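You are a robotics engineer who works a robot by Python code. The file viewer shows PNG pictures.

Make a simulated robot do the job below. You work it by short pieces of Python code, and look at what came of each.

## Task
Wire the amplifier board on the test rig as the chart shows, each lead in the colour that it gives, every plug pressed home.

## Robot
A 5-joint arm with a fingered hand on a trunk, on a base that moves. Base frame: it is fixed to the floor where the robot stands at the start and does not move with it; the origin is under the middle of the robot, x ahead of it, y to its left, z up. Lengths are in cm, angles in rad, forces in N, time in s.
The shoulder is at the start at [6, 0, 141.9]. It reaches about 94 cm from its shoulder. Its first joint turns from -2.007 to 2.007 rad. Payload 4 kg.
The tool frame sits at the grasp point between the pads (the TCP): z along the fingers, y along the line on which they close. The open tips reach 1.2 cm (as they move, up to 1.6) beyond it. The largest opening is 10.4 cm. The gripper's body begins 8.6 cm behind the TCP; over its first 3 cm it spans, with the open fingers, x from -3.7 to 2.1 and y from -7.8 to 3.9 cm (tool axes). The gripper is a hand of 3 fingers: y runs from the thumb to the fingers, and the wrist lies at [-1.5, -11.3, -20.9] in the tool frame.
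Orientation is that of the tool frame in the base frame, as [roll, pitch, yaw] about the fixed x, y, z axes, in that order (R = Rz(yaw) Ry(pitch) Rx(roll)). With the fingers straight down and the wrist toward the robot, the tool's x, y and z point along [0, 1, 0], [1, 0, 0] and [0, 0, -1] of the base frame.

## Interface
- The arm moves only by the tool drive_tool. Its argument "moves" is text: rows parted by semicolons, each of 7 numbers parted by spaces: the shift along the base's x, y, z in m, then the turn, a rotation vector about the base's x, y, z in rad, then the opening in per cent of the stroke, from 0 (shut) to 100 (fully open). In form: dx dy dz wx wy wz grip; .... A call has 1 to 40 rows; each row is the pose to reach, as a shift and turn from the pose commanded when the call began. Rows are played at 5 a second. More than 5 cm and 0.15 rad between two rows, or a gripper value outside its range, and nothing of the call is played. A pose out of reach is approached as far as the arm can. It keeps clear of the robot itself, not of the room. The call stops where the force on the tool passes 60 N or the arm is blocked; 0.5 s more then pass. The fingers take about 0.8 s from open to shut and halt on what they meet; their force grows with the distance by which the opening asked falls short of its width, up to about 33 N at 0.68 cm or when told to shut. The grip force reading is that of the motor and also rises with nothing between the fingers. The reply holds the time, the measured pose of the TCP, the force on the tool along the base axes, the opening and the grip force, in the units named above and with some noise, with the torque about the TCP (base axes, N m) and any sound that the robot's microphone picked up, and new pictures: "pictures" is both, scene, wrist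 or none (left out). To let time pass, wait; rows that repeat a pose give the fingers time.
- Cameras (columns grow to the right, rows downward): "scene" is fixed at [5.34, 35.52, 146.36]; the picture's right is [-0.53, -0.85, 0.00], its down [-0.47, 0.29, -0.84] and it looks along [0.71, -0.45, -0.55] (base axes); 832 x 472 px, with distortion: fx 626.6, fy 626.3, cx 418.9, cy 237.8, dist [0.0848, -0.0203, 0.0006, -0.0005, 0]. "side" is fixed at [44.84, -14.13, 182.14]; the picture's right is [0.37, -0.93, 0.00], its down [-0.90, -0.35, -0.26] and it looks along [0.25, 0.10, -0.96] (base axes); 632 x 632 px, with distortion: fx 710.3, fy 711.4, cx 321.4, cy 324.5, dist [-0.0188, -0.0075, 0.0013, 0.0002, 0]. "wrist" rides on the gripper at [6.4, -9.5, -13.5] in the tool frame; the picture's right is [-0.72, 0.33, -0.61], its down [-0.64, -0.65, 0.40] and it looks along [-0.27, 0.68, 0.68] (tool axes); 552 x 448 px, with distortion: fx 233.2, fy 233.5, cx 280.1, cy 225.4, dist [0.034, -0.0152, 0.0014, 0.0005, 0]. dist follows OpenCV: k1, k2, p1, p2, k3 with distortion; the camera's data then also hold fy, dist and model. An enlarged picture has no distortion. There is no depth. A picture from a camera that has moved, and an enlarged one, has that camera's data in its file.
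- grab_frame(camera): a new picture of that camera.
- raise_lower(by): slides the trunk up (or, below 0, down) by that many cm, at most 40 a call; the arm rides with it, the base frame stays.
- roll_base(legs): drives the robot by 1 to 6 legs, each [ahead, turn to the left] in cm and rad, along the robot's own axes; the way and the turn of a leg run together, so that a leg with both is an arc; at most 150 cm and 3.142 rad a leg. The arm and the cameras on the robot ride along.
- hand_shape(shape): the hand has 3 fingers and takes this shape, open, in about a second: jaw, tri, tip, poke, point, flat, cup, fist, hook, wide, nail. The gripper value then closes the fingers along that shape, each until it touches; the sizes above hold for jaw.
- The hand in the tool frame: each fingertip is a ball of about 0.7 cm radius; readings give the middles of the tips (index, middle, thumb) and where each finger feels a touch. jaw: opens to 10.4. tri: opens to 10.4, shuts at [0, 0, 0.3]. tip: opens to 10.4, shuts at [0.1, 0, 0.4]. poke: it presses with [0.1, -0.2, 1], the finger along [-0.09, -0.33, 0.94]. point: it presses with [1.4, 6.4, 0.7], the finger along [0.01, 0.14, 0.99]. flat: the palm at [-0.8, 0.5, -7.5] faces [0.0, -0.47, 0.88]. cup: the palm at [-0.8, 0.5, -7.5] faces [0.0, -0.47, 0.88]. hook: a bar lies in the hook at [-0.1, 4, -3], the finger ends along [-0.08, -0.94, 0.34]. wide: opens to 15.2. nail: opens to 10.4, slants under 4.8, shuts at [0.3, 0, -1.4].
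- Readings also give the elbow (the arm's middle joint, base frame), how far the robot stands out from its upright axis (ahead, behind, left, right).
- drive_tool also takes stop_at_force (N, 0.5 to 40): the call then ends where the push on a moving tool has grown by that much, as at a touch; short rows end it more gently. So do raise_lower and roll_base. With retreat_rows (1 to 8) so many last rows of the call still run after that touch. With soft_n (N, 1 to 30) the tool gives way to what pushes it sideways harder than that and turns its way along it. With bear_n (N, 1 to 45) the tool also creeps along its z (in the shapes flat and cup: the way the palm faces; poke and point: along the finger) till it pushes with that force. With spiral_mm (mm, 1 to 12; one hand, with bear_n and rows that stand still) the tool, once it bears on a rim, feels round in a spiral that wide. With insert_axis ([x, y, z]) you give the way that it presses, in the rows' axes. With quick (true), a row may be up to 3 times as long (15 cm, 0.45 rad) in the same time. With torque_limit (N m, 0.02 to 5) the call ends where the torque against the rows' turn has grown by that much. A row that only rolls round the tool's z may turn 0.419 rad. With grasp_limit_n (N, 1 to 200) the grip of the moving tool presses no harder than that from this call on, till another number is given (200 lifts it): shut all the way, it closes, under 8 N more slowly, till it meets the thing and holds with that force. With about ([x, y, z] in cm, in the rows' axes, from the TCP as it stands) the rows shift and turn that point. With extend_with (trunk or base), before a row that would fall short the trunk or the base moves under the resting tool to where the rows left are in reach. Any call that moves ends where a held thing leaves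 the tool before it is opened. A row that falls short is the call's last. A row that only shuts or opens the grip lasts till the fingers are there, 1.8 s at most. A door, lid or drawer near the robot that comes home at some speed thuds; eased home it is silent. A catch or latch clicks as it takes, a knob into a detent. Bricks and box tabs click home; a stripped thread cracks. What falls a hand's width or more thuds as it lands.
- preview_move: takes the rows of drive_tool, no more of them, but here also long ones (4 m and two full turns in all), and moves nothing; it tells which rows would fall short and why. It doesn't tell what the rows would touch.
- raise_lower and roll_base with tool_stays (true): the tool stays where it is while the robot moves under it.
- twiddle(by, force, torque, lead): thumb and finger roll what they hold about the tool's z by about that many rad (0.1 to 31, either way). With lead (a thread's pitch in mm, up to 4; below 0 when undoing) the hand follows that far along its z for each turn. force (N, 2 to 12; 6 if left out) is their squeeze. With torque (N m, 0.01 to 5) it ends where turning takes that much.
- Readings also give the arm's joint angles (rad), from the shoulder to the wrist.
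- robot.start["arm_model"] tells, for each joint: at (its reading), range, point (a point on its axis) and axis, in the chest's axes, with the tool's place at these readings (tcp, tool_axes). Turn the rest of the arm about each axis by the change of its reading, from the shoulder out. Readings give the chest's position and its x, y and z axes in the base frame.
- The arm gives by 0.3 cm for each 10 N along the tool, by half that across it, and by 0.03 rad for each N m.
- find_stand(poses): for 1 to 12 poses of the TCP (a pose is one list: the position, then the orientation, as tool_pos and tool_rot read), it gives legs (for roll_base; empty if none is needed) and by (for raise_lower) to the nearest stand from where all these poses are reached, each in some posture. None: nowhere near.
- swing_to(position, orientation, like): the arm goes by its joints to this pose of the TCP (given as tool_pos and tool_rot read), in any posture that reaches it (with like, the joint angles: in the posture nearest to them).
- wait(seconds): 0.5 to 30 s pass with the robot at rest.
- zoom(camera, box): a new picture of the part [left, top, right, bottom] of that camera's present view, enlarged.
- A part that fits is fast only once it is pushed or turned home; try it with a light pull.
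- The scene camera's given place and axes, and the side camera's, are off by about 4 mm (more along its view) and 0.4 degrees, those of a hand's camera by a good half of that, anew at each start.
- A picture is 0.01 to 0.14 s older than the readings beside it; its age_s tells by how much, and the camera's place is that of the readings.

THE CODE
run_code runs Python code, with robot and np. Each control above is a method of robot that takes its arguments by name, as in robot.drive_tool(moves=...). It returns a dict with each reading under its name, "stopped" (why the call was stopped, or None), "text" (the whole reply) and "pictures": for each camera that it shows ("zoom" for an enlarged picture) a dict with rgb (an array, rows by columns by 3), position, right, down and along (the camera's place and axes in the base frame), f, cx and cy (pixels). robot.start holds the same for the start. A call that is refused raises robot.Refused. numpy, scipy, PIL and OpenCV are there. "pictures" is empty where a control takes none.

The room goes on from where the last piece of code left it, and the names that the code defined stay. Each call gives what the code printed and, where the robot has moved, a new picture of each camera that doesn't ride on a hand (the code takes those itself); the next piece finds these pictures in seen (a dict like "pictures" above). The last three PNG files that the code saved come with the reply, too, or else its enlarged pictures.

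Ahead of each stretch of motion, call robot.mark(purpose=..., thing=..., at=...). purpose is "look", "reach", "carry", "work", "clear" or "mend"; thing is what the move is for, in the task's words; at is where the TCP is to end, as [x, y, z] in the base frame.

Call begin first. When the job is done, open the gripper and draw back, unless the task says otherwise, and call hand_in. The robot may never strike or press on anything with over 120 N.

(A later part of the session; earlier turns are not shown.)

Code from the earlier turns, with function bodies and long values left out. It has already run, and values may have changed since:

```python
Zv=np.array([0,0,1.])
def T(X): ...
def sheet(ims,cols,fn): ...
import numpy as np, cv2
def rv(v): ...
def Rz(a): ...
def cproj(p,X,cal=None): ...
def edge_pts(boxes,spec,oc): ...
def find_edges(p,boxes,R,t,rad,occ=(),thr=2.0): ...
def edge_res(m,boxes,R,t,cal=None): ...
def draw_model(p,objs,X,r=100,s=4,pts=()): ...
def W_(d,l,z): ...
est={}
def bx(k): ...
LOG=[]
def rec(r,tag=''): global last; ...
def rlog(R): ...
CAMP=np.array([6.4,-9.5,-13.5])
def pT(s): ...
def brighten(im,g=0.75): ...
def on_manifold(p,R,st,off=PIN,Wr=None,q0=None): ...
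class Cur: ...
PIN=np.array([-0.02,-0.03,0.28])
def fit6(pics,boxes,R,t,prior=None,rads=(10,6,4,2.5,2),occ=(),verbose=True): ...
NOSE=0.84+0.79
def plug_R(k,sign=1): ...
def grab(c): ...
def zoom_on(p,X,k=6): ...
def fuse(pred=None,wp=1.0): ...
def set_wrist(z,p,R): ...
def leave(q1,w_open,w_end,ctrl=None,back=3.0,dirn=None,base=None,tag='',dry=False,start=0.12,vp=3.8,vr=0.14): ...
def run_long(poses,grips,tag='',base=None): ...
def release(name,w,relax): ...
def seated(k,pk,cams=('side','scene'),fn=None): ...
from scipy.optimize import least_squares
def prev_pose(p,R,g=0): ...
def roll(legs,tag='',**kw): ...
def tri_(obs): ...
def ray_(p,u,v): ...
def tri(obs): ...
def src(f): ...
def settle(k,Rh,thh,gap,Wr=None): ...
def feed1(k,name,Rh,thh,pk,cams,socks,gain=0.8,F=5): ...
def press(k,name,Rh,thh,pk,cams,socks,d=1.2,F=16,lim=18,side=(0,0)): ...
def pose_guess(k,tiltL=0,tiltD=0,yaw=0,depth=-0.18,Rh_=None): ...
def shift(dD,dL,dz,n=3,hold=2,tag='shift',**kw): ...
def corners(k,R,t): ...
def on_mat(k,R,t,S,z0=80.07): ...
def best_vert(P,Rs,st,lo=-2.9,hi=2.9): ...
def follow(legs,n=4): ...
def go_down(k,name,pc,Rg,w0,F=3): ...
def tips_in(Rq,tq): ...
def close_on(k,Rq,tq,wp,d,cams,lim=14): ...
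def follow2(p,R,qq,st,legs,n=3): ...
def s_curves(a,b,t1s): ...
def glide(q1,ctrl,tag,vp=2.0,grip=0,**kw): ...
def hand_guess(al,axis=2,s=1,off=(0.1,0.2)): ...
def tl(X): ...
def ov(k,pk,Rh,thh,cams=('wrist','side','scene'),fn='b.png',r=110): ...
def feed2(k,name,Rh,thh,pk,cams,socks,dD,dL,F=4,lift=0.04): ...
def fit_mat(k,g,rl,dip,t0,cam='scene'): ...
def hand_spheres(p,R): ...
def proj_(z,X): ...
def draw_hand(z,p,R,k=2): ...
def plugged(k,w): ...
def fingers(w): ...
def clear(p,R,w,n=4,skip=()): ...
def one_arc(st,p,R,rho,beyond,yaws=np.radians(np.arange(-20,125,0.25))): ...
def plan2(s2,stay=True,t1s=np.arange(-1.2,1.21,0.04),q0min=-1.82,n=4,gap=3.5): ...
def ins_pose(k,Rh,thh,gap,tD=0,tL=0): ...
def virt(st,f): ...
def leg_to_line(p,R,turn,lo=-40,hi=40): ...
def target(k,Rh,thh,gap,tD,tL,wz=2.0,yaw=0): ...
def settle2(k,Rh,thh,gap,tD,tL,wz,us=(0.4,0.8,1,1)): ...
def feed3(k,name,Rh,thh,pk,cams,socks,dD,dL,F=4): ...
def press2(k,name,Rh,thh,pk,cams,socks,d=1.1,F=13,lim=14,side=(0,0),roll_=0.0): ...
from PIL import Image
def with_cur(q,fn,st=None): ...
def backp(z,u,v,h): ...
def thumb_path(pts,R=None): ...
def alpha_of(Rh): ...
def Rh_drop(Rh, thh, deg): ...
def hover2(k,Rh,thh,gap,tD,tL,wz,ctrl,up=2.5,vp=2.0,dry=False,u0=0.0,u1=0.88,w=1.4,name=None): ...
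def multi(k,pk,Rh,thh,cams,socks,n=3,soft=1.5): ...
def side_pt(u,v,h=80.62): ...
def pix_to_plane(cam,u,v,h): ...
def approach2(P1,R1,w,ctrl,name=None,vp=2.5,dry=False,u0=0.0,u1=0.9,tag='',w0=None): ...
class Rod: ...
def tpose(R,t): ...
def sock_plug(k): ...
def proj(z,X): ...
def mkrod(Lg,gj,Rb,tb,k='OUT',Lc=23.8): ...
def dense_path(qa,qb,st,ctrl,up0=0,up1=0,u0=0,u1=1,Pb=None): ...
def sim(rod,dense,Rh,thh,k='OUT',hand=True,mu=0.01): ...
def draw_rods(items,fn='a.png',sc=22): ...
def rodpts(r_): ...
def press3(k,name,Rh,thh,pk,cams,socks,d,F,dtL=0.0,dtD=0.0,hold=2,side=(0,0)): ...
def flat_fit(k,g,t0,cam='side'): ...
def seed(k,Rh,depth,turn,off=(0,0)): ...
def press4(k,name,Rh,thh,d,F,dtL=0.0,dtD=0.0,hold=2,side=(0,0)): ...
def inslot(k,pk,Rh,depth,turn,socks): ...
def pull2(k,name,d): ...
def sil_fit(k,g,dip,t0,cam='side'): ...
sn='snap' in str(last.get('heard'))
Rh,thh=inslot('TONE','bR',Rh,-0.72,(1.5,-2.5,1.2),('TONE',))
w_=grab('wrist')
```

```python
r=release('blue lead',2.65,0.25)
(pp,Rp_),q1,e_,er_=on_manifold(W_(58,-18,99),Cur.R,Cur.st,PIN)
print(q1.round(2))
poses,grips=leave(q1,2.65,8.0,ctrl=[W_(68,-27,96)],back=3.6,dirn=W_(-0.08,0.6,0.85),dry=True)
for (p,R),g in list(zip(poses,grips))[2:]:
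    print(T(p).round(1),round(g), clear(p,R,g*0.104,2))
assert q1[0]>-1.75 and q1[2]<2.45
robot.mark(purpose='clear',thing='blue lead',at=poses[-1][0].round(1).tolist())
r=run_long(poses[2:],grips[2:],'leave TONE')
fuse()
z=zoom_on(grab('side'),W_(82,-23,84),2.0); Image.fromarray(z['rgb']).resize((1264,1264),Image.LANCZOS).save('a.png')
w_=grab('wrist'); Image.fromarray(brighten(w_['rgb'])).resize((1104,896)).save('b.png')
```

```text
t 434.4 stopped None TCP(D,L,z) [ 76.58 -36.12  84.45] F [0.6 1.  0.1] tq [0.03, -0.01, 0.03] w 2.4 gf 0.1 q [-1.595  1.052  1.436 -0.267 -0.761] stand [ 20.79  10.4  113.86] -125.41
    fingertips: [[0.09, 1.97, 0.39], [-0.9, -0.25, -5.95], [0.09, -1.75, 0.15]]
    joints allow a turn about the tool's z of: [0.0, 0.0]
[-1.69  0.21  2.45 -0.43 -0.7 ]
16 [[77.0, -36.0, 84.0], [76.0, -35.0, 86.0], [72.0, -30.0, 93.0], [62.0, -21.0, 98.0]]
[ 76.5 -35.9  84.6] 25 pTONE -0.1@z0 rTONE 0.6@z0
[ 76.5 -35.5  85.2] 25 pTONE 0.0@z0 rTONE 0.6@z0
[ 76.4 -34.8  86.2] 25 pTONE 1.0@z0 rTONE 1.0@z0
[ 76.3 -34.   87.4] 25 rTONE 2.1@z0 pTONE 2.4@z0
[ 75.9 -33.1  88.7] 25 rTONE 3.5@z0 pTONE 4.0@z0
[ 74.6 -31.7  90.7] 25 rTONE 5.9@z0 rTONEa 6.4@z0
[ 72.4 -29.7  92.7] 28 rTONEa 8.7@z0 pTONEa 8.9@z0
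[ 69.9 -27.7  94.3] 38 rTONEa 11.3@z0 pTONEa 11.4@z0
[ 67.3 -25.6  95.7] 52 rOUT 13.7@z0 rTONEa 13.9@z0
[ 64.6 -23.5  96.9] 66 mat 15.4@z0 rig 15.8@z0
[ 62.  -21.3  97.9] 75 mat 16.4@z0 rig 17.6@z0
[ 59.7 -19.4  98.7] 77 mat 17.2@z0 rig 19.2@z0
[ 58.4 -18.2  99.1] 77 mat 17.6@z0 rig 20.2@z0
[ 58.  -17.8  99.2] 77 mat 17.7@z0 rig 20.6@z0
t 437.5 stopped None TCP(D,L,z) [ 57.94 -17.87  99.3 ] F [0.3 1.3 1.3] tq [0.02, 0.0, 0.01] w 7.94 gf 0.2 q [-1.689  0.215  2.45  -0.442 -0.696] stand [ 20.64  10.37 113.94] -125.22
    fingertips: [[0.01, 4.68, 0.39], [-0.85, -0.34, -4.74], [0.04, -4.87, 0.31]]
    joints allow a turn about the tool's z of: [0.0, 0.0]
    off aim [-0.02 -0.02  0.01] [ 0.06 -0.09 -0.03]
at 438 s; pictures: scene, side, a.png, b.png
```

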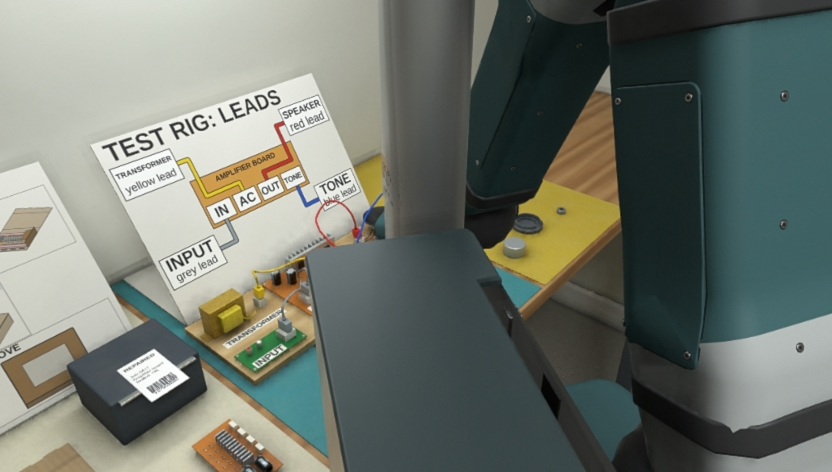

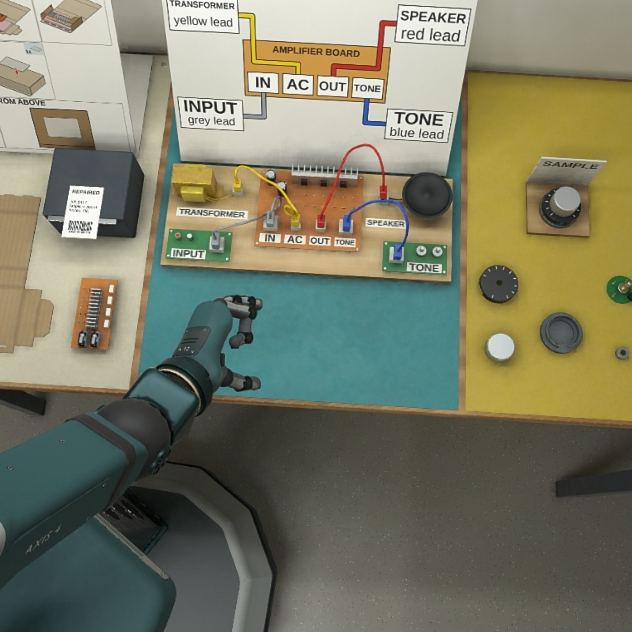

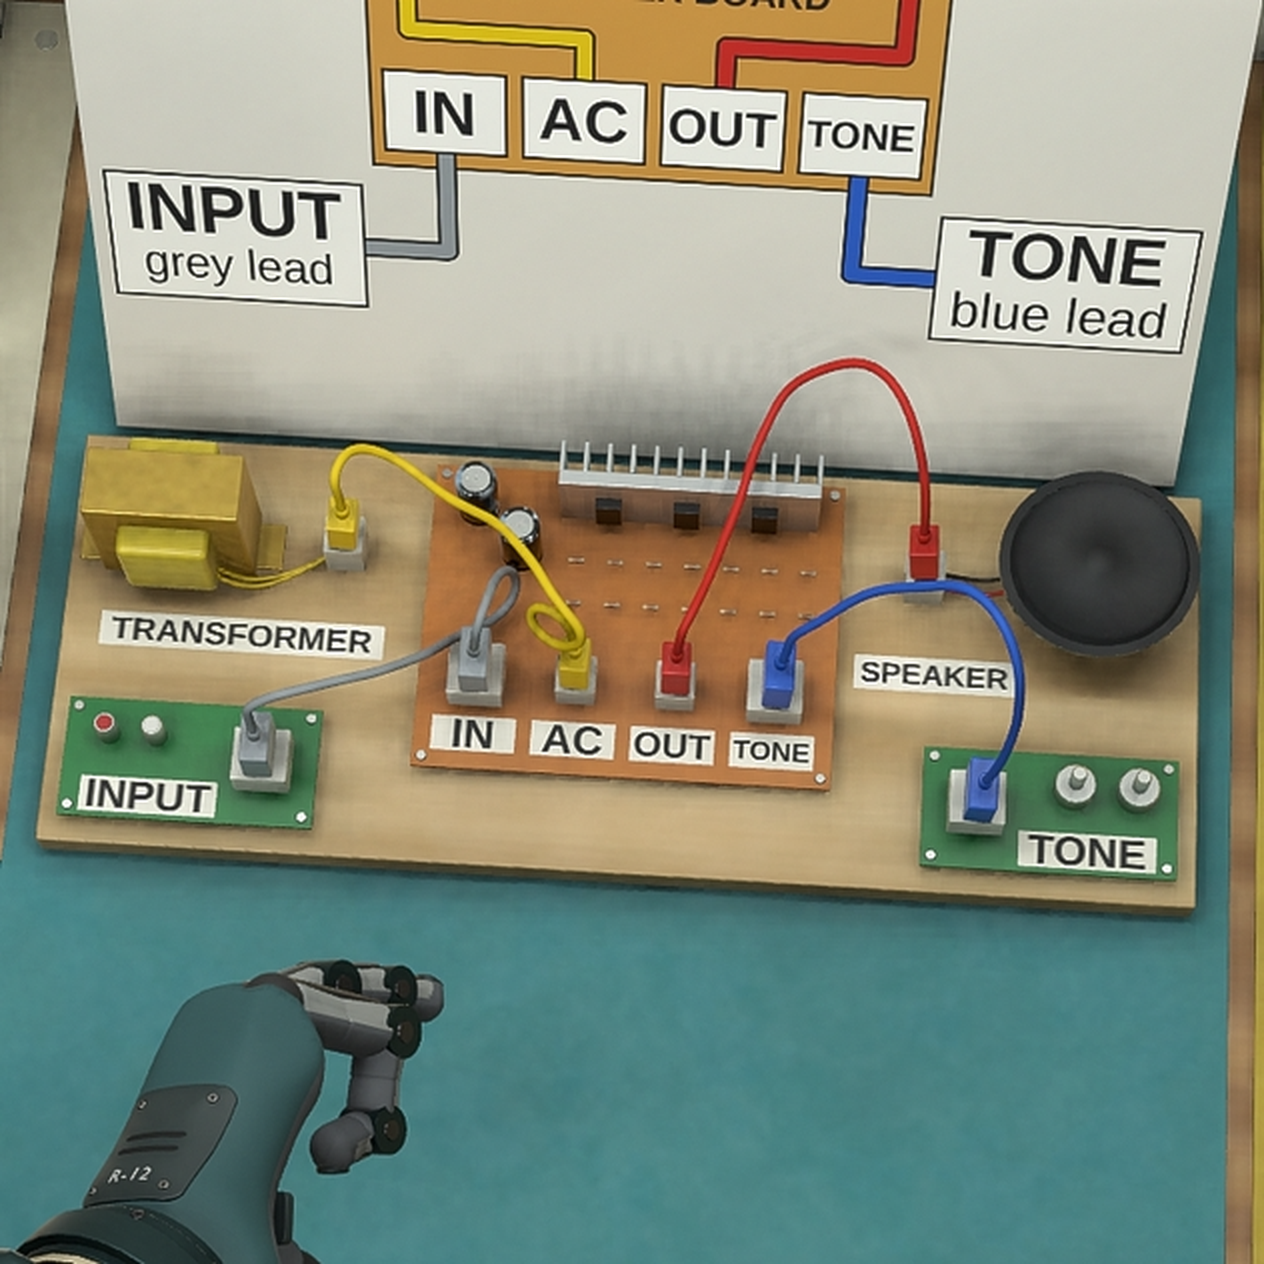

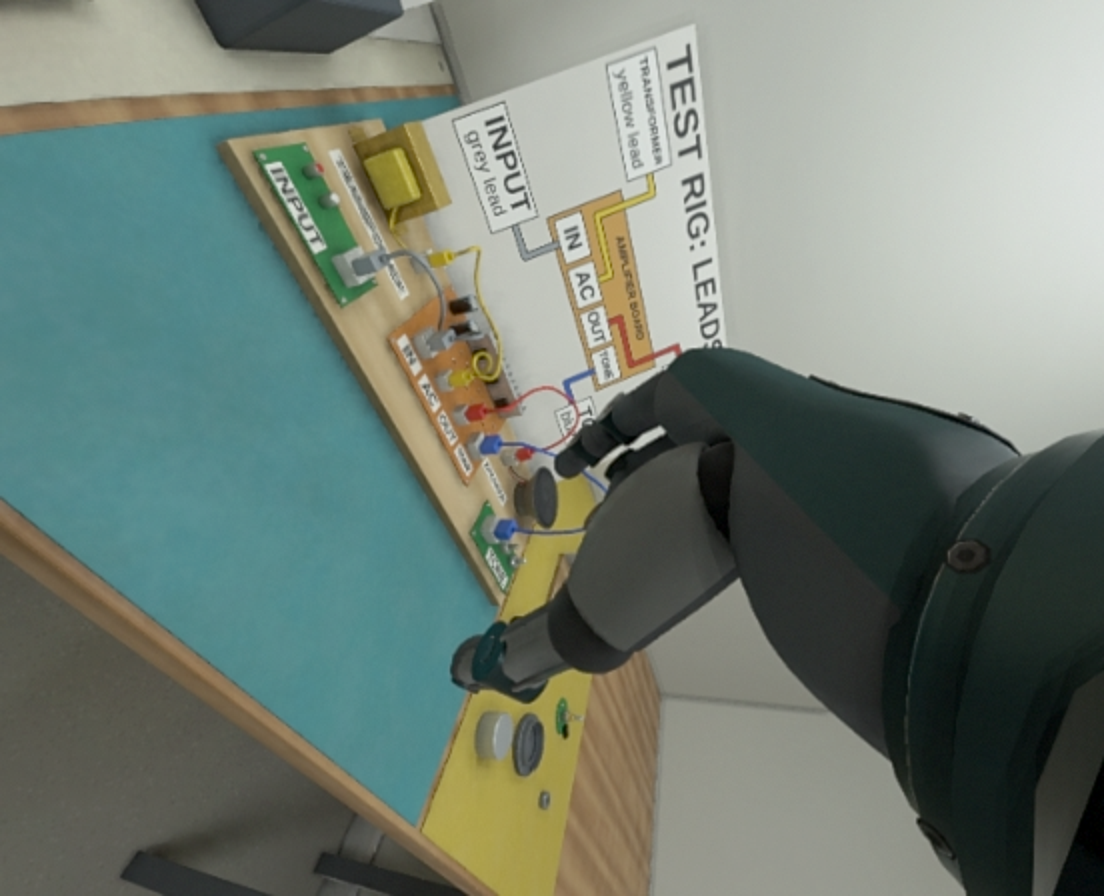

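```python
from PIL import ImageDraw
ims=[]
for k in ['INPUT','IN','AC','TR','OUT','SP','TONEa','TONE']:
    X=est[k][:3]+np.array([0,0,0.4])
    z=zoom_on(grab('wrist'),X,6); set_wrist(z,Cur.p,Cur.R)
    u,v=cproj(z,X)[0]; u2,v2=cproj(z,X+np.array([0,0,1.]))[0]
    rr=int(2.4*z['f']/np.linalg.norm(X-(Cur.p+Cur.R@CAMP)))
    ang=np.degrees(np.arctan2(u2-u,-(v2-v)))
    im=Image.fromarray(brighten(z['rgb'])).rotate(ang,Image.BICUBIC,center=(u,v)).crop((int(u-rr),int(v-rr),int(u+rr),int(v+rr))).resize((400,400),Image.BICUBIC)
    ImageDraw.Draw(im).text((5,5),k,fill=(255,0,255)); ims.append(im)
sheet(ims,4,'a.png')
s0=robot.start['pictures']['side']['rgb']; s1=grab('side')['rgb']
Image.fromarray(np.concatenate([s0,s1],1)).save('b.png')
print([(l[0] if isinstance(l,tuple) else '', [x.get('heard') for x in l if isinstance(x,dict)]) for l in LOG if any(isinstance(x,dict) and x.get('heard') for x in l)])
```

```text
[('press INPUT', ['snap']), ('press IN', ['snap']), ('press AC', ['snap']), ('press TR', ['snap']), ('press OUT', ['snap']), ('press SP', ['snap']), ('press TONEa', ['snap']), ('press TONE', ['snap'])]
at 438 s; pictures: a.png, b.png
```

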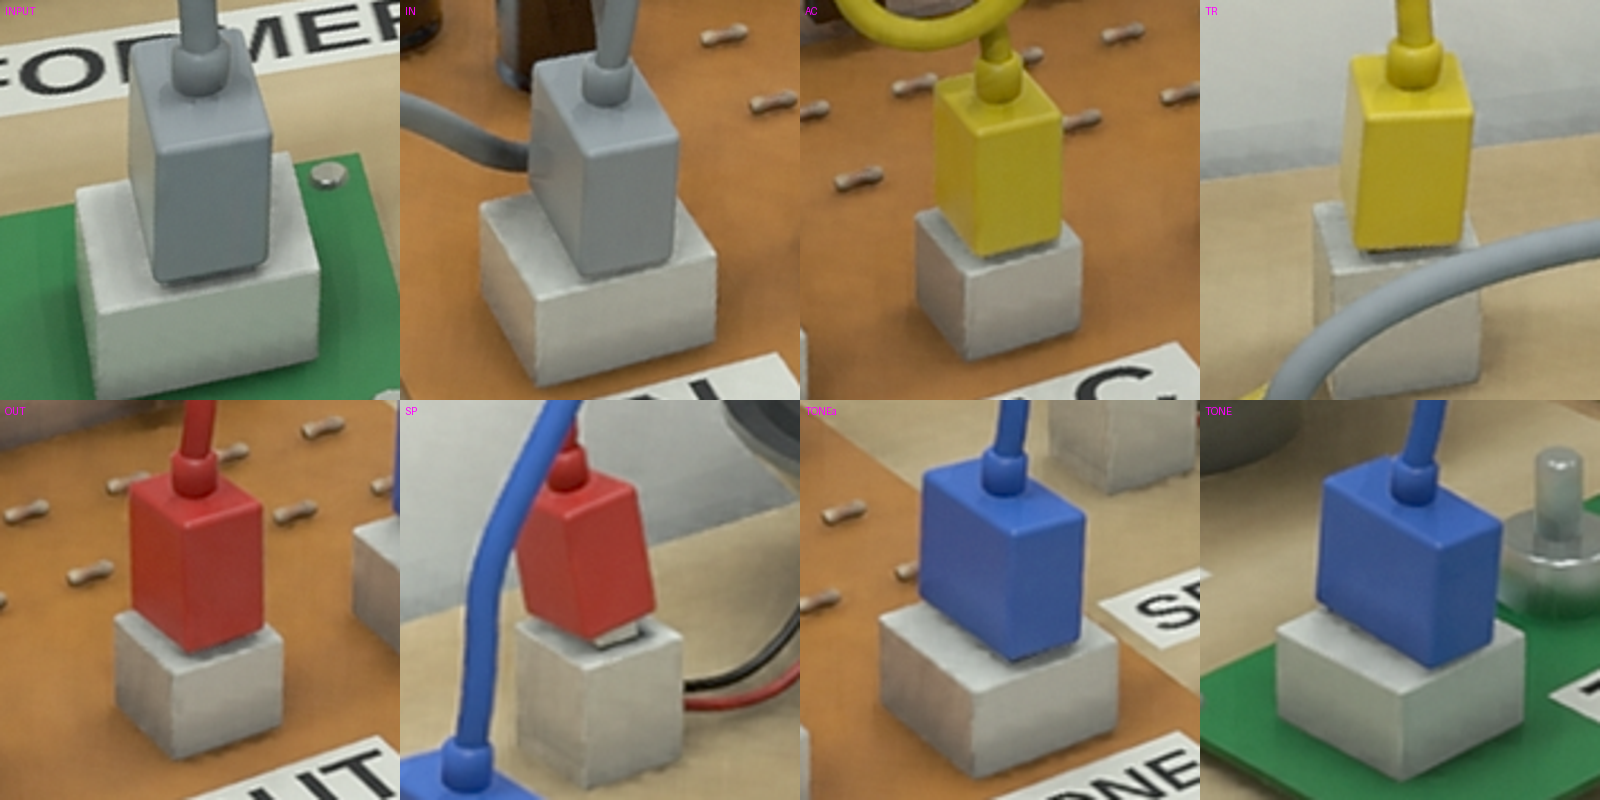

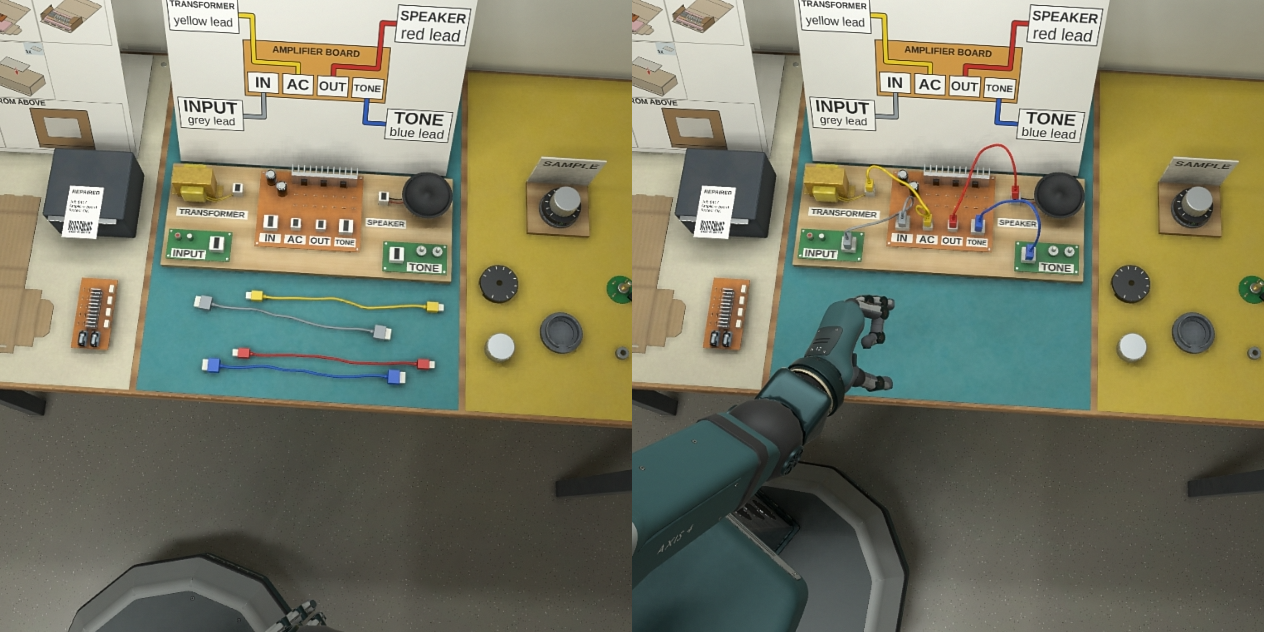

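```python
def seat3(k,pk,turn=(0,0,0),depth=-0.7,cams=('wrist','side'),fn=None,rads=(8,5,3,2,2)):
    pics=[]
    R0=plug_R(k); R=rv(W_(*np.radians(turn)))@R0; t=est[k][:3]+np.array([0,0,depth])-R[:,0]*NOSE
    out=[]
    for c in cams:
        z=zoom_on(grab(c),est[k][:3]+np.array([0,0,0.6]),6)
        if z is None: continue
        if c=='wrist':
            set_wrist(z,Cur.p,Cur.R)
            # take out the wrist camera's small offset on the socket itself
            Rs,ts=fit6([z],bx(k)[:1],Rz(est[k][3]),est[k][:3].copy(),np.r_[[0.3]*3,[0.002]*3] if False else None,(8,5,3,2),[(t,1.05)],False) if False else (None,None)
        pics.append(z)
    return pics,R,t
pics,R,t=seat3('SP','rR',(0,10,0),cams=('wrist','side','scene'))
ims=[]
for z in pics:
    z2=dict(z); z2['rgb']=brighten(z['rgb'])
    ims.append(draw_model(z2,[(bx('SP')[:1],Rz(est['SP'][3]),est['SP'][:3])],est['SP'][:3]+np.array([0,0,0.6]),80,7))
sheet(ims,3,'a.png')
src(seated)
```

```text
seated 
 MAKE_CELL10 plug_R + NULL k call1 =>R est k [] None 3 BINARY_SLICE 0 0 NOSE 0.72 - BLIST3 + =>t t BTUPLE1 <code object <genexpr> a MAKE_FUNCTION SET_FUNCTION_ATTRIBUTE8 cams GET_ITER call0 GET_ITER z SWAP2 BLIST0 SWAP2 GET_ITER FOR_ITER9 =>z, z POP_JUMP_IF_NOT_NONE2 JUMP_BACKWARD7 z LIST_APPEND2 JUMP_BACKWARD11 END_FOR POP_TOP =>pics =>z fit6 + NULL pics bx + NULL pk call1 None 1 BINARY_SLICE R t None (5, 3, 2, 2) hand_occ + NULL call0 False call8 UNPACK_SEQUENCE2 =>R2, t2 t2, R2 None None BSLICE2 0 BTUPLE2 [] NOSE * + =>tip print + NULL k 'tip minus socket' T + NULL tip est k [] None 3 BINARY_SLICE - call1 round + NULL|self 2 call1 'turn' np degrees + NULL|self T + NULL rlog + NULL R2, R T @ call1 call1 call1 round + NULL|self 1 call1 call5 POP_TOP pics GET_ITER z SWAP2 BLIST0 SWAP2 GET_ITER FOR_ITER18 =>z draw_model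 + NULL z BLIST0 t 80 4 call5 LIST_APPEND2 JUMP_BACKWARD20 END_FOR POP_TOP SWAP2 =>z RETURN_VALUE SWAP2 POP_TOP SWAP2 =>z RERAISE0 SWAP2 POP_TOP SWAP2 =>z RERAISE0
at 438 s; pictures: none, as the robot has not moved
```

```python
ims=[]
for z in pics:
    z2=dict(z); z2['rgb']=brighten(z['rgb'])
    ims.append(draw_model(z2,[],est['SP'][:3]+np.array([0,0,0.6]),80,4))
sheet(ims,3,'a.png')
print([z['cam'] for z in pics])
```

```text
['wrist', 'side', 'scene']
at 438 s; pictures: a.png
```

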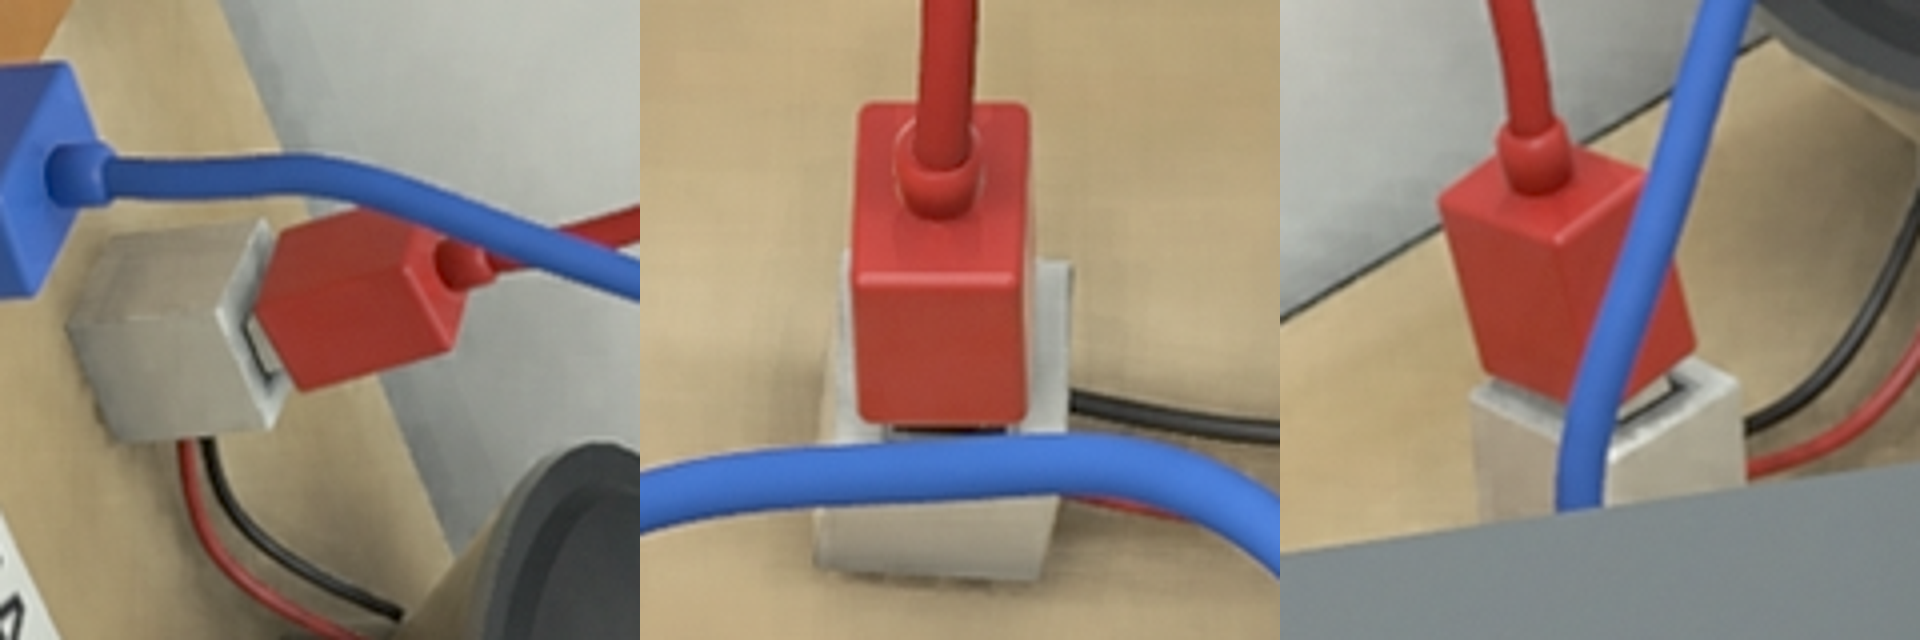

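```python
R0=plug_R('SP')
for turn,dep in (((0,12,0),-0.65),((-3,14,3),-0.55),((0,8,0),-0.7)):
    R=rv(W_(*np.radians(turn)))@R0; t=est['SP'][:3]+W_(-0.1,0,dep)-R[:,0]*NOSE
    R2,t2=fit6(pics[1:],bx('rR')[:1],R,t,None,(10,6,4,2.5,2),[],False)
    tip=t2+R2[:,0]*NOSE
    print('tip',T(tip-est['SP'][:3]).round(2),'turn',np.degrees(T(rlog(R2@R0.T))).round(1))
sheet([draw_model(z,[(bx('rR')[:1],R2,t2)],est['SP'][:3]+np.array([0,0,0.6]),80,4) for z in pics],3,'a.png')
import os,glob
fs=sorted(glob.glob('*.png'),key=os.path.getmtime); print(len(fs),fs[-12:], os.getcwd())
print([f for f in fs if 'side' in f][-40:])
```

```text
tip [-0.03  0.01 -0.54] turn [-5.8  6.2  0.7]
tip [-0.03  0.01 -0.54] turn [-5.7  6.2  0.7]
tip [-0.03  0.01 -0.53] turn [-5.8  6.2  0.7]
4 ['w0.png', 'c.png', 'b.png', 'a.png'] /workdir/runs/start0
[]
at 438 s; pictures: a.png
```

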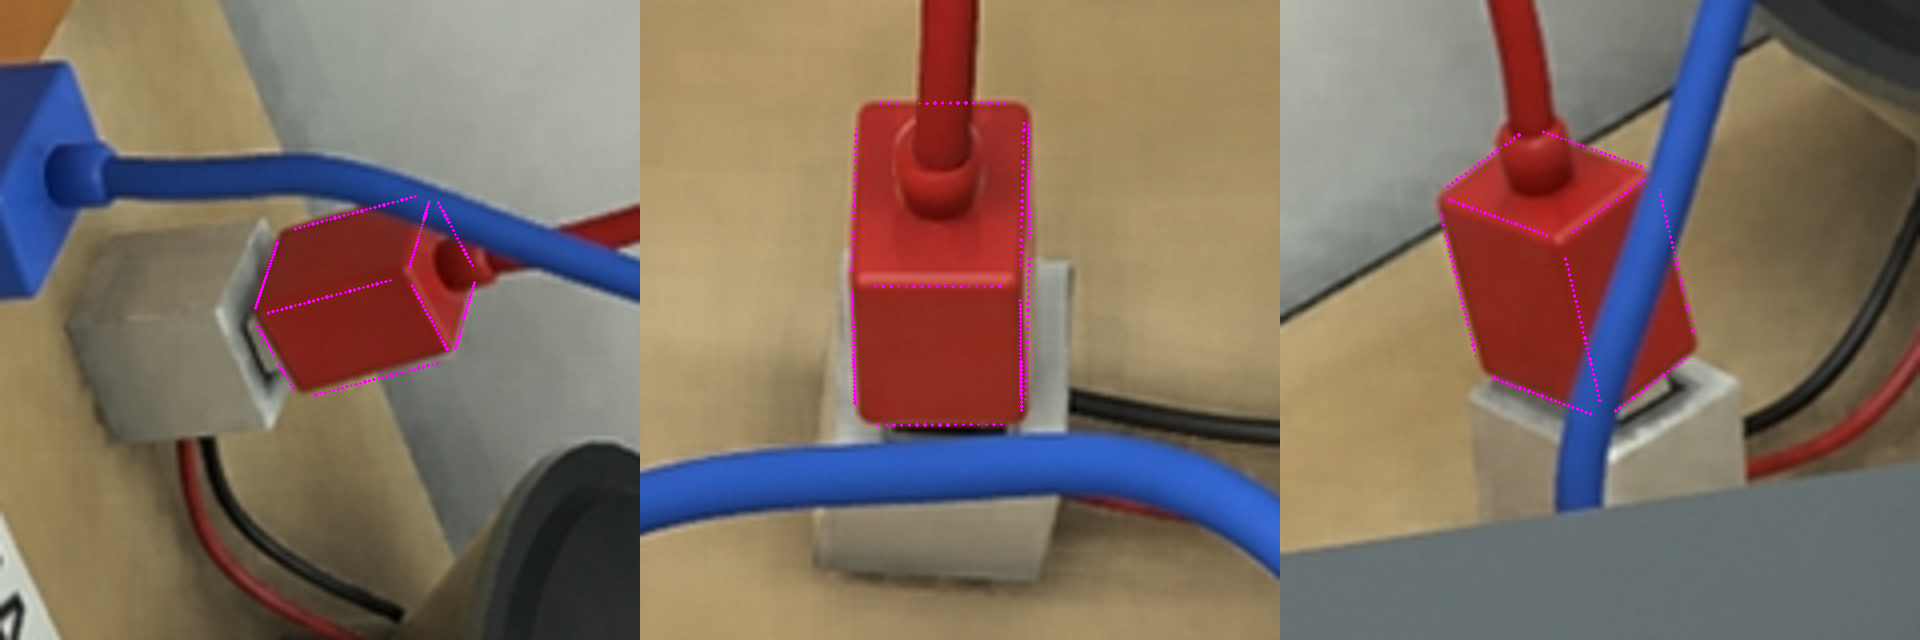

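```python
PK={'INPUT':'gL','IN':'gR','AC':'yL','TR':'yR','OUT':'rL','SP':'rR','TONEa':'bL','TONE':'bR'}
def wrist_zoom(k):
    z=zoom_on(grab('wrist'),est[k][:3]+np.array([0,0,0.4]),6)
    if z is not None: set_wrist(z,Cur.p,Cur.R)
    return z
def check_plug(k,cams=('wrist','side'),turn=(0,0,0),dep=-0.7,draw=True):
    pk=PK[k]; R0=plug_R(k); R=rv(W_(*np.radians(turn)))@R0; t=est[k][:3]+np.array([0,0,dep])-R[:,0]*NOSE
    ps=[]
    for c in cams:
        if c=='wrist':
            z=wrist_zoom(k)
            # shift the hand camera across its view so that the socket's outline fits
            p=Cur.p.copy(); occ=[(t,1.0),(t+R[:,0]*0.6,1.0)]
            for rad in (8,5,3,2):
                m=find_edges(z,bx(k)[:1],Rz(est[k][3]),est[k][:3],rad,occ)
                if len(m['spec'])<10: break
                Pw=edge_pts(bx(k)[:1],m['spec'],m['oc'])@Rz(est[k][3]).T+est[k][:3]
                ray_=est[k][:3]-(p+Cur.R@CAMP); ray_/=np.linalg.norm(ray_); e1=np.cross(ray_,Zv); e1/=np.linalg.norm(e1); e2=np.cross(ray_,e1)
                def f(x):
                    set_wrist(z,p+x[0]*e1+x[1]*e2,Cur.R); return ((cproj(z,Pw)-m['uv'])*m['n']).sum(1)
                x=least_squares(f,[0,0],loss='cauchy',f_scale=1.0).x; p=p+x[0]*e1+x[1]*e2; set_wrist(z,p,Cur.R)
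        else: z=zoom_on(grab(c),est[k][:3]+np.array([0,0,0.6]),6)
        ps.append(z)
    R2,t2=fit6(ps,bx(pk)[:1],R,t,None,(7,5,3,2,2),[],False)
    tip=t2+R2[:,0]*NOSE
    print(k,'tip',T(tip-est[k][:3]).round(2),'turn',np.degrees(T(rlog(R2@R0.T))).round(1))
    return [draw_model(z,[(bx(pk)[:1],R2,t2),(bx(k)[:1],Rz(est[k][3]),est[k][:3])],est[k][:3]+np.array([0,0,0.4]),80,3) for z in ps]
z=wrist_zoom('OUT'); m=find_edges(z,bx('OUT')[:1],Rz(est['OUT'][3]),est['OUT'][:3],5,[])
print({k:(np.shape(v) if k!='p' and k!='spec' else '') for k,v in m.items()}); src(edge_res)
```

```text
{'spec': '', 'uv': (97, 2), 'nr': (97, 2), 'wt': (97,), 'oc': (3,), 'p': ''}
edge_res 
 m 'spec' [] TO_BOOL POP_JUMP_IF_TRUE22 np zeros 0 call1 RETURN_VALUE edge_pts + NULL boxes, m 'spec' [] m 'oc' [] call3 R T @ t + =>P cproj + NULL m 'p' [] P, cal call3 m 'uv' [] - m 'nr' [] * sum + NULL|self 1 call1 m 'wt' [] * RETURN_VALUE
at 438 s; pictures: 2015_zoom.png
```

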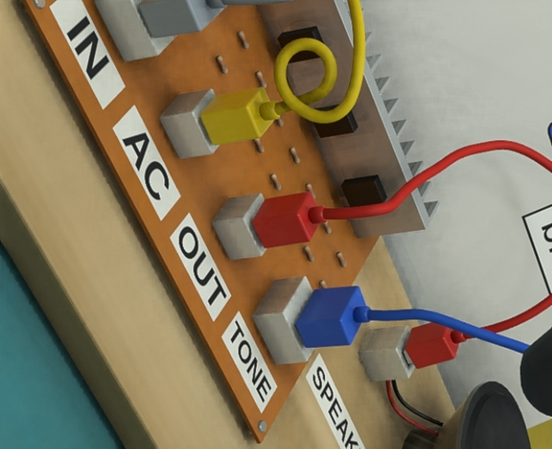

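```python
from PIL import Image
ps={c:grab(c) for c in ('side','scene','wrist')}
X=W_(84,-32,86)
zs=[zoom_on(ps['side'],X,3.2),zoom_on(ps['scene'],X,3.5),zoom_on(ps['wrist'],X,3)]
for i,z in enumerate(zs): print(z['rgb'].shape, T(z['position']), z.keys() if i==0 else '')
for n,z in zip(('a','b','c'),zs):
    im=Image.fromarray(brighten(z['rgb'])) if not isinstance(brighten(z['rgb']),Image.Image) else brighten(z['rgb'])
    im=im.resize((im.width*3//2,im.height*3//2),Image.LANCZOS); im.save(n+'.png'); print(im.size)
ZS=zs
```

```text
(632, 632, 3) [ 38.403 -27.12  182.14 ] dict_keys(['position', 'right', 'down', 'along', 'f', 'cx', 'cy', 'age_s', 'rgb', 'cam'])
(474, 832, 3) [ 15.908  32.204 146.36 ] 
(449, 552, 3) [ 46.991  -5.95  106.33 ] 
(948, 948)
(1248, 711)
(828, 673)
at 438 s; pictures: a.png, b.png, c.png
```

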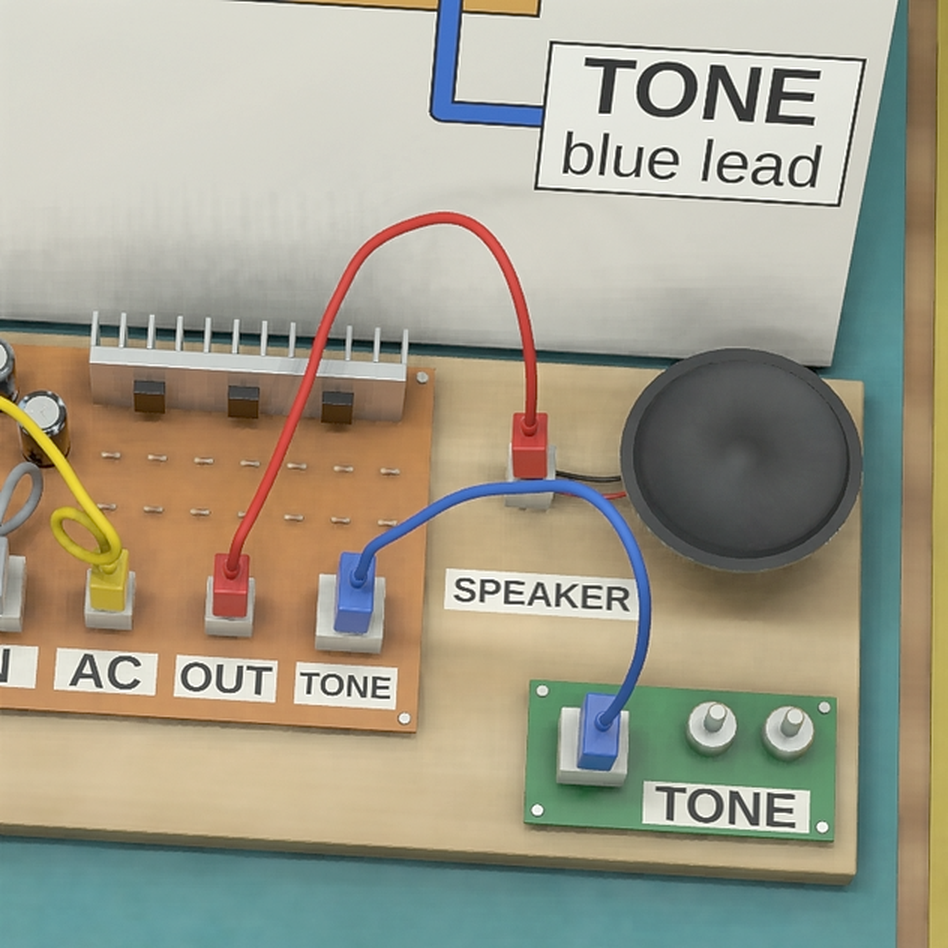

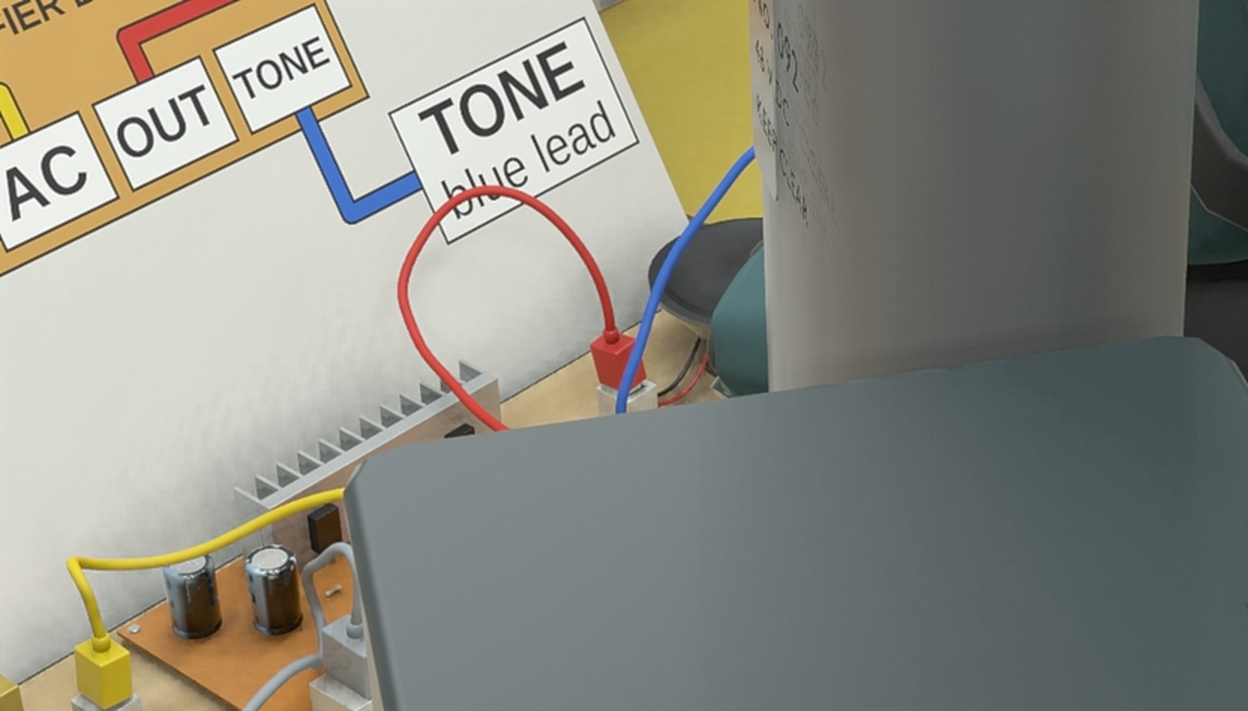

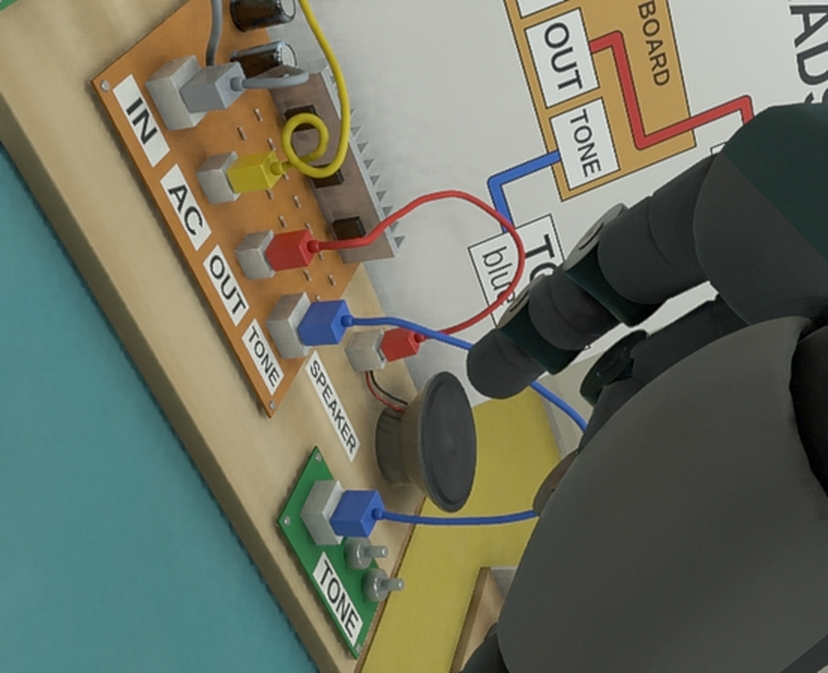

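```python
ims=[]
for k in ('SP','OUT'):
    X=W_(est[k][0],est[k][1],83.3) if len(est[k])<3 or True else None
    print(k, est[k])
    break
print(src(check_plug))
print(src(inslot)); print(src(seed)); print(src(seated))
```

```text
SP [92.231 -6.197 82.927  0.307]
check_plug 
 MAKE_CELL19 MAKE_CELL20 MAKE_CELL21 MAKE_CELL22 MAKE_CELL23 MAKE_CELL24 PK k [] =>pk plug_R + NULL k call1 =>R0 rv + NULL W_ + NULL np radians + NULL|self turn call1 call_FUNCTION_EX0 call1 R0 @ =>R est k [] None 3 BINARY_SLICE np array + NULL|self 0 0 dep BLIST3 call1 + R None None BSLICE2 0 BTUPLE2 [] NOSE * - =>t BLIST0 =>ps cams GET_ITER EXTENDED_ARG2 FOR_ITER546 =>c c 'wrist' bool(==) EXTENDED_ARG1 POP_JUMP_IF_FALSE462 wrist_zoom + NULL k call1 =>z Cur p copy + NULL|self call0 =>p t 1.0 BTUPLE2 t, R None None BSLICE2 0 BTUPLE2 [] 0.6 * + 1.0 BTUPLE2 BLIST2 =>occ (8, 5, 3, 2) GET_ITER EXTENDED_ARG1 FOR_ITER393 =>rad find_edges + NULL z bx + NULL k call1 None 1 BINARY_SLICE Rz + NULL est k [] 3 [] call1 est k [] None 3 BINARY_SLICE rad, occ call6 =>m len + NULL m 'spec' [] call1 10 bool(<) POP_JUMP_IF_FALSE3 POP_TOP EXTENDED_ARG1 JUMP_FORWARD374 edge_pts + NULL bx + NULL k call1 None 1 BINARY_SLICE m 'spec' [] m 'oc' [] call3 Rz + NULL est k [] 3 [] call1 T @ est k [] None 3 BINARY_SLICE + =>Pw est k [] None 3 BINARY_SLICE p Cur R CAMP @ + - =>ray_, ray_ np linalg norm + NULL|self ray_ call1 /= =>ray_ np cross + NULL|self ray_ Zv call2 =>e1 e1 np linalg norm + NULL|self e1 call1 /= =>e1 np cross + NULL|self ray_ e1 call2 =>e2 Pw e1 e2 m p z BTUPLE6 <code object f at 0x7f9b MAKE_FUNCTION SET_FUNCTION_ATTRIBUTE8 =>f least_squares + NULL f 0 0 BLIST2 'cauchy' 1.0 ('loss', 'f_scale') call_KW4 x =>x p x 0 [] e1 * + x 1 [] e2 * + =>p set_wrist + NULL z p Cur R call3 POP_TOP EXTENDED_ARG1 JUMP_BACKWARD396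 END_FOR POP_TOP JUMP_FORWARD56 zoom_on + NULL grab + NULL c call1 est k [] None 3 BINARY_SLICE np array + NULL|self BLIST0 (0, 0, 0.6) LIST_EXTEND1 call1 + 6 call3 =>z ps append + NULL|self z call1 POP_TOP EXTENDED_ARG2 JUMP_BACKWARD549 END_FOR POP_TOP fit6 + NULL ps bx + NULL pk call1 None 1 BINARY_SLICE R, t None (7, 5, 3, 2, 2) BLIST0 False call8 UNPACK_SEQUENCE2 =>R2 =>t2 t2 R2 None None BSLICE2 0 BTUPLE2 [] NOSE * + =>tip print + NULL k 'tip' T + NULL tip est k [] None 3 BINARY_SLICE - call1 round + NULL|self 2 call1 'turn' np degrees + NULL|self T + NULL rlog + NULL R2 R0 T @ call1 call1 call1 round + NULL|self 1 call1 call5 POP_TOP ps GET_ITER z SWAP2 BLIST0 SWAP2 GET_ITER FOR_ITER113 =>z draw_model + NULL z bx + NULL pk call1 None 1 BINARY_SLICE R2 t2 BTUPLE3 bx + NULL k call1 None 1 BINARY_SLICE Rz + NULL est k [] 3 [] call1 est k [] None 3 BINARY_SLICE BTUPLE3 BLIST2 est k [] None 3 BINARY_SLICE np array + NULL|self BLIST0 (0, 0, 0.4) LIST_EXTEND1 call1 + 80 3 call5 LIST_APPEND2 JUMP_BACKWARD115 END_FOR POP_TOP SWAP2 =>z RETURN_VALUE SWAP2 POP_TOP SWAP2 =>z RERAISE0
None
inslot 
 seed + NULL k, Rh depth, turn call4 UNPACK_SEQUENCE2 =>Rh, thh measure + NULL Rh, thh bx + NULL pk call1 None 1 BINARY_SLICE ('wrist', 'side') socks 1.0 k None ('socks', 'soft', 'targe call_KW8 UNPACK_SEQUENCE2 =>Rh, thh tip_off + NULL k, Rh thh call3 =>o plug_R + NULL k call1 =>R0 Cur R Rh @ =>Rp R0 None None BSLICE2 1 BTUPLE2 [] Rp None None BSLICE2 1 BTUPLE2 [] @ 0 bool(<) POP_JUMP_IF_FALSE26 R0 np diag + NULL|self BLIST0 (1, -1, -1) LIST_EXTEND1 call1 @ =>R0 np degrees + NULL|self T + NULL rlog + NULL Rp, R0 T @ call1 call1 call1 =>tn abs + NULL o 1 [] call1 0.07 bool(>) POP_JUMP_IF_TRUE18 abs + NULL o 0 [] call1 0.08 bool(>) POP_JUMP_IF_FALSE88 tn np degrees + NULL|self o 1 [] UNARY_NEGATIVE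 2.45 / o 0 [] 2.45 / 0 BLIST3 call1 + =>tn seed + NULL k, Rh o 2 [] tn call4 UNPACK_SEQUENCE2 =>Rh, thh measure + NULL Rh, thh bx + NULL pk call1 None 1 BINARY_SLICE ('wrist', 'side') socks 0.7 k None (4, 2.5, 2, 2, 1.5) ('socks', 'soft', 'targe call_KW9 UNPACK_SEQUENCE2 =>Rh, thh ov + NULL k, pk Rh, thh ('wrist', 'side') 140 ('cams', 'r') call_KW6 POP_TOP Rh, thh BTUPLE2 RETURN_VALUE
None
seed 
 plug_R + NULL k call1 =>R0 Cur R Rh @ =>Rp R0 None None BSLICE2 1 BTUPLE2 [] Rp None None BSLICE2 1 BTUPLE2 [] @ 0 bool(<) POP_JUMP_IF_FALSE26 R0 np diag + NULL|self BLIST0 (1, -1, -1) LIST_EXTEND1 call1 @ =>R0 rv + NULL W_ + NULL np radians + NULL|self turn call1 call_FUNCTION_EX0 call1 R0 @ =>R est k [] None 3 BINARY_SLICE W_ + NULL off 0 [] off 1 [] depth call3 + R None None BSLICE2 0 BTUPLE2 [] NOSE * - =>t Cur R T R @ Cur R T t Cur p - @ BTUPLE2 RETURN_VALUE
None
seated 
 MAKE_CELL10 plug_R + NULL k call1 =>R est k [] None 3 BINARY_SLICE 0 0 NOSE 0.72 - BLIST3 + =>t t BTUPLE1 <code object <genexpr> a MAKE_FUNCTION SET_FUNCTION_ATTRIBUTE8 cams GET_ITER call0 GET_ITER z SWAP2 BLIST0 SWAP2 GET_ITER FOR_ITER9 =>z, z POP_JUMP_IF_NOT_NONE2 JUMP_BACKWARD7 z LIST_APPEND2 JUMP_BACKWARD11 END_FOR POP_TOP =>pics =>z fit6 + NULL pics bx + NULL pk call1 None 1 BINARY_SLICE R t None (5, 3, 2, 2) hand_occ + NULL call0 False call8 UNPACK_SEQUENCE2 =>R2, t2 t2, R2 None None BSLICE2 0 BTUPLE2 [] NOSE * + =>tip print + NULL k 'tip minus socket' T + NULL tip est k [] None 3 BINARY_SLICE - call1 round + NULL|self 2 call1 'turn' np degrees + NULL|self T + NULL rlog + NULL R2, R T @ call1 call1 call1 round + NULL|self 1 call1 call5 POP_TOP pics GET_ITER z SWAP2 BLIST0 SWAP2 GET_ITER FOR_ITER18 =>z draw_model + NULL z BLIST0 t 80 4 call5 LIST_APPEND2 JUMP_BACKWARD20 END_FOR POP_TOP SWAP2 =>z RETURN_VALUE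 SWAP2 POP_TOP SWAP2 =>z RERAISE0 SWAP2 POP_TOP SWAP2 =>z RERAISE0
None
at 438 s; pictures: none, as the robot has not moved
```

```python
def toim(a):
    a=brighten(a)
    return a if isinstance(a,Image.Image) else Image.fromarray(np.asarray(a).astype(np.uint8))
def crop_at(z,X,r,size=600):
    u=np.ravel(cproj(z,np.array(X)[None] if False else X))
    im=toim(z['rgb'])
    return im.crop((int(u[0]-r),int(u[1]-r),int(u[0]+r),int(u[1]+r))).resize((size,size),Image.BICUBIC)
rows=[]
S_=Image.new('RGB',(1800,1200))
for j,k in enumerate(('SP','OUT')):
    X=est[k][:3]+np.array([0,0,0.5])
    for i,c in enumerate(('side','scene','wrist')):
        z=zoom_on(grab(c),X,6)
        u=np.ravel(cproj(z,X)); 
        d=np.linalg.norm(X-np.array(z['position'])); r=2.2/d*z['f']
        S_.paste(crop_at(z,X,r),(600*i,600*j))
S_.save('a.png')
```

```text
at 438 s; pictures: a.png
```

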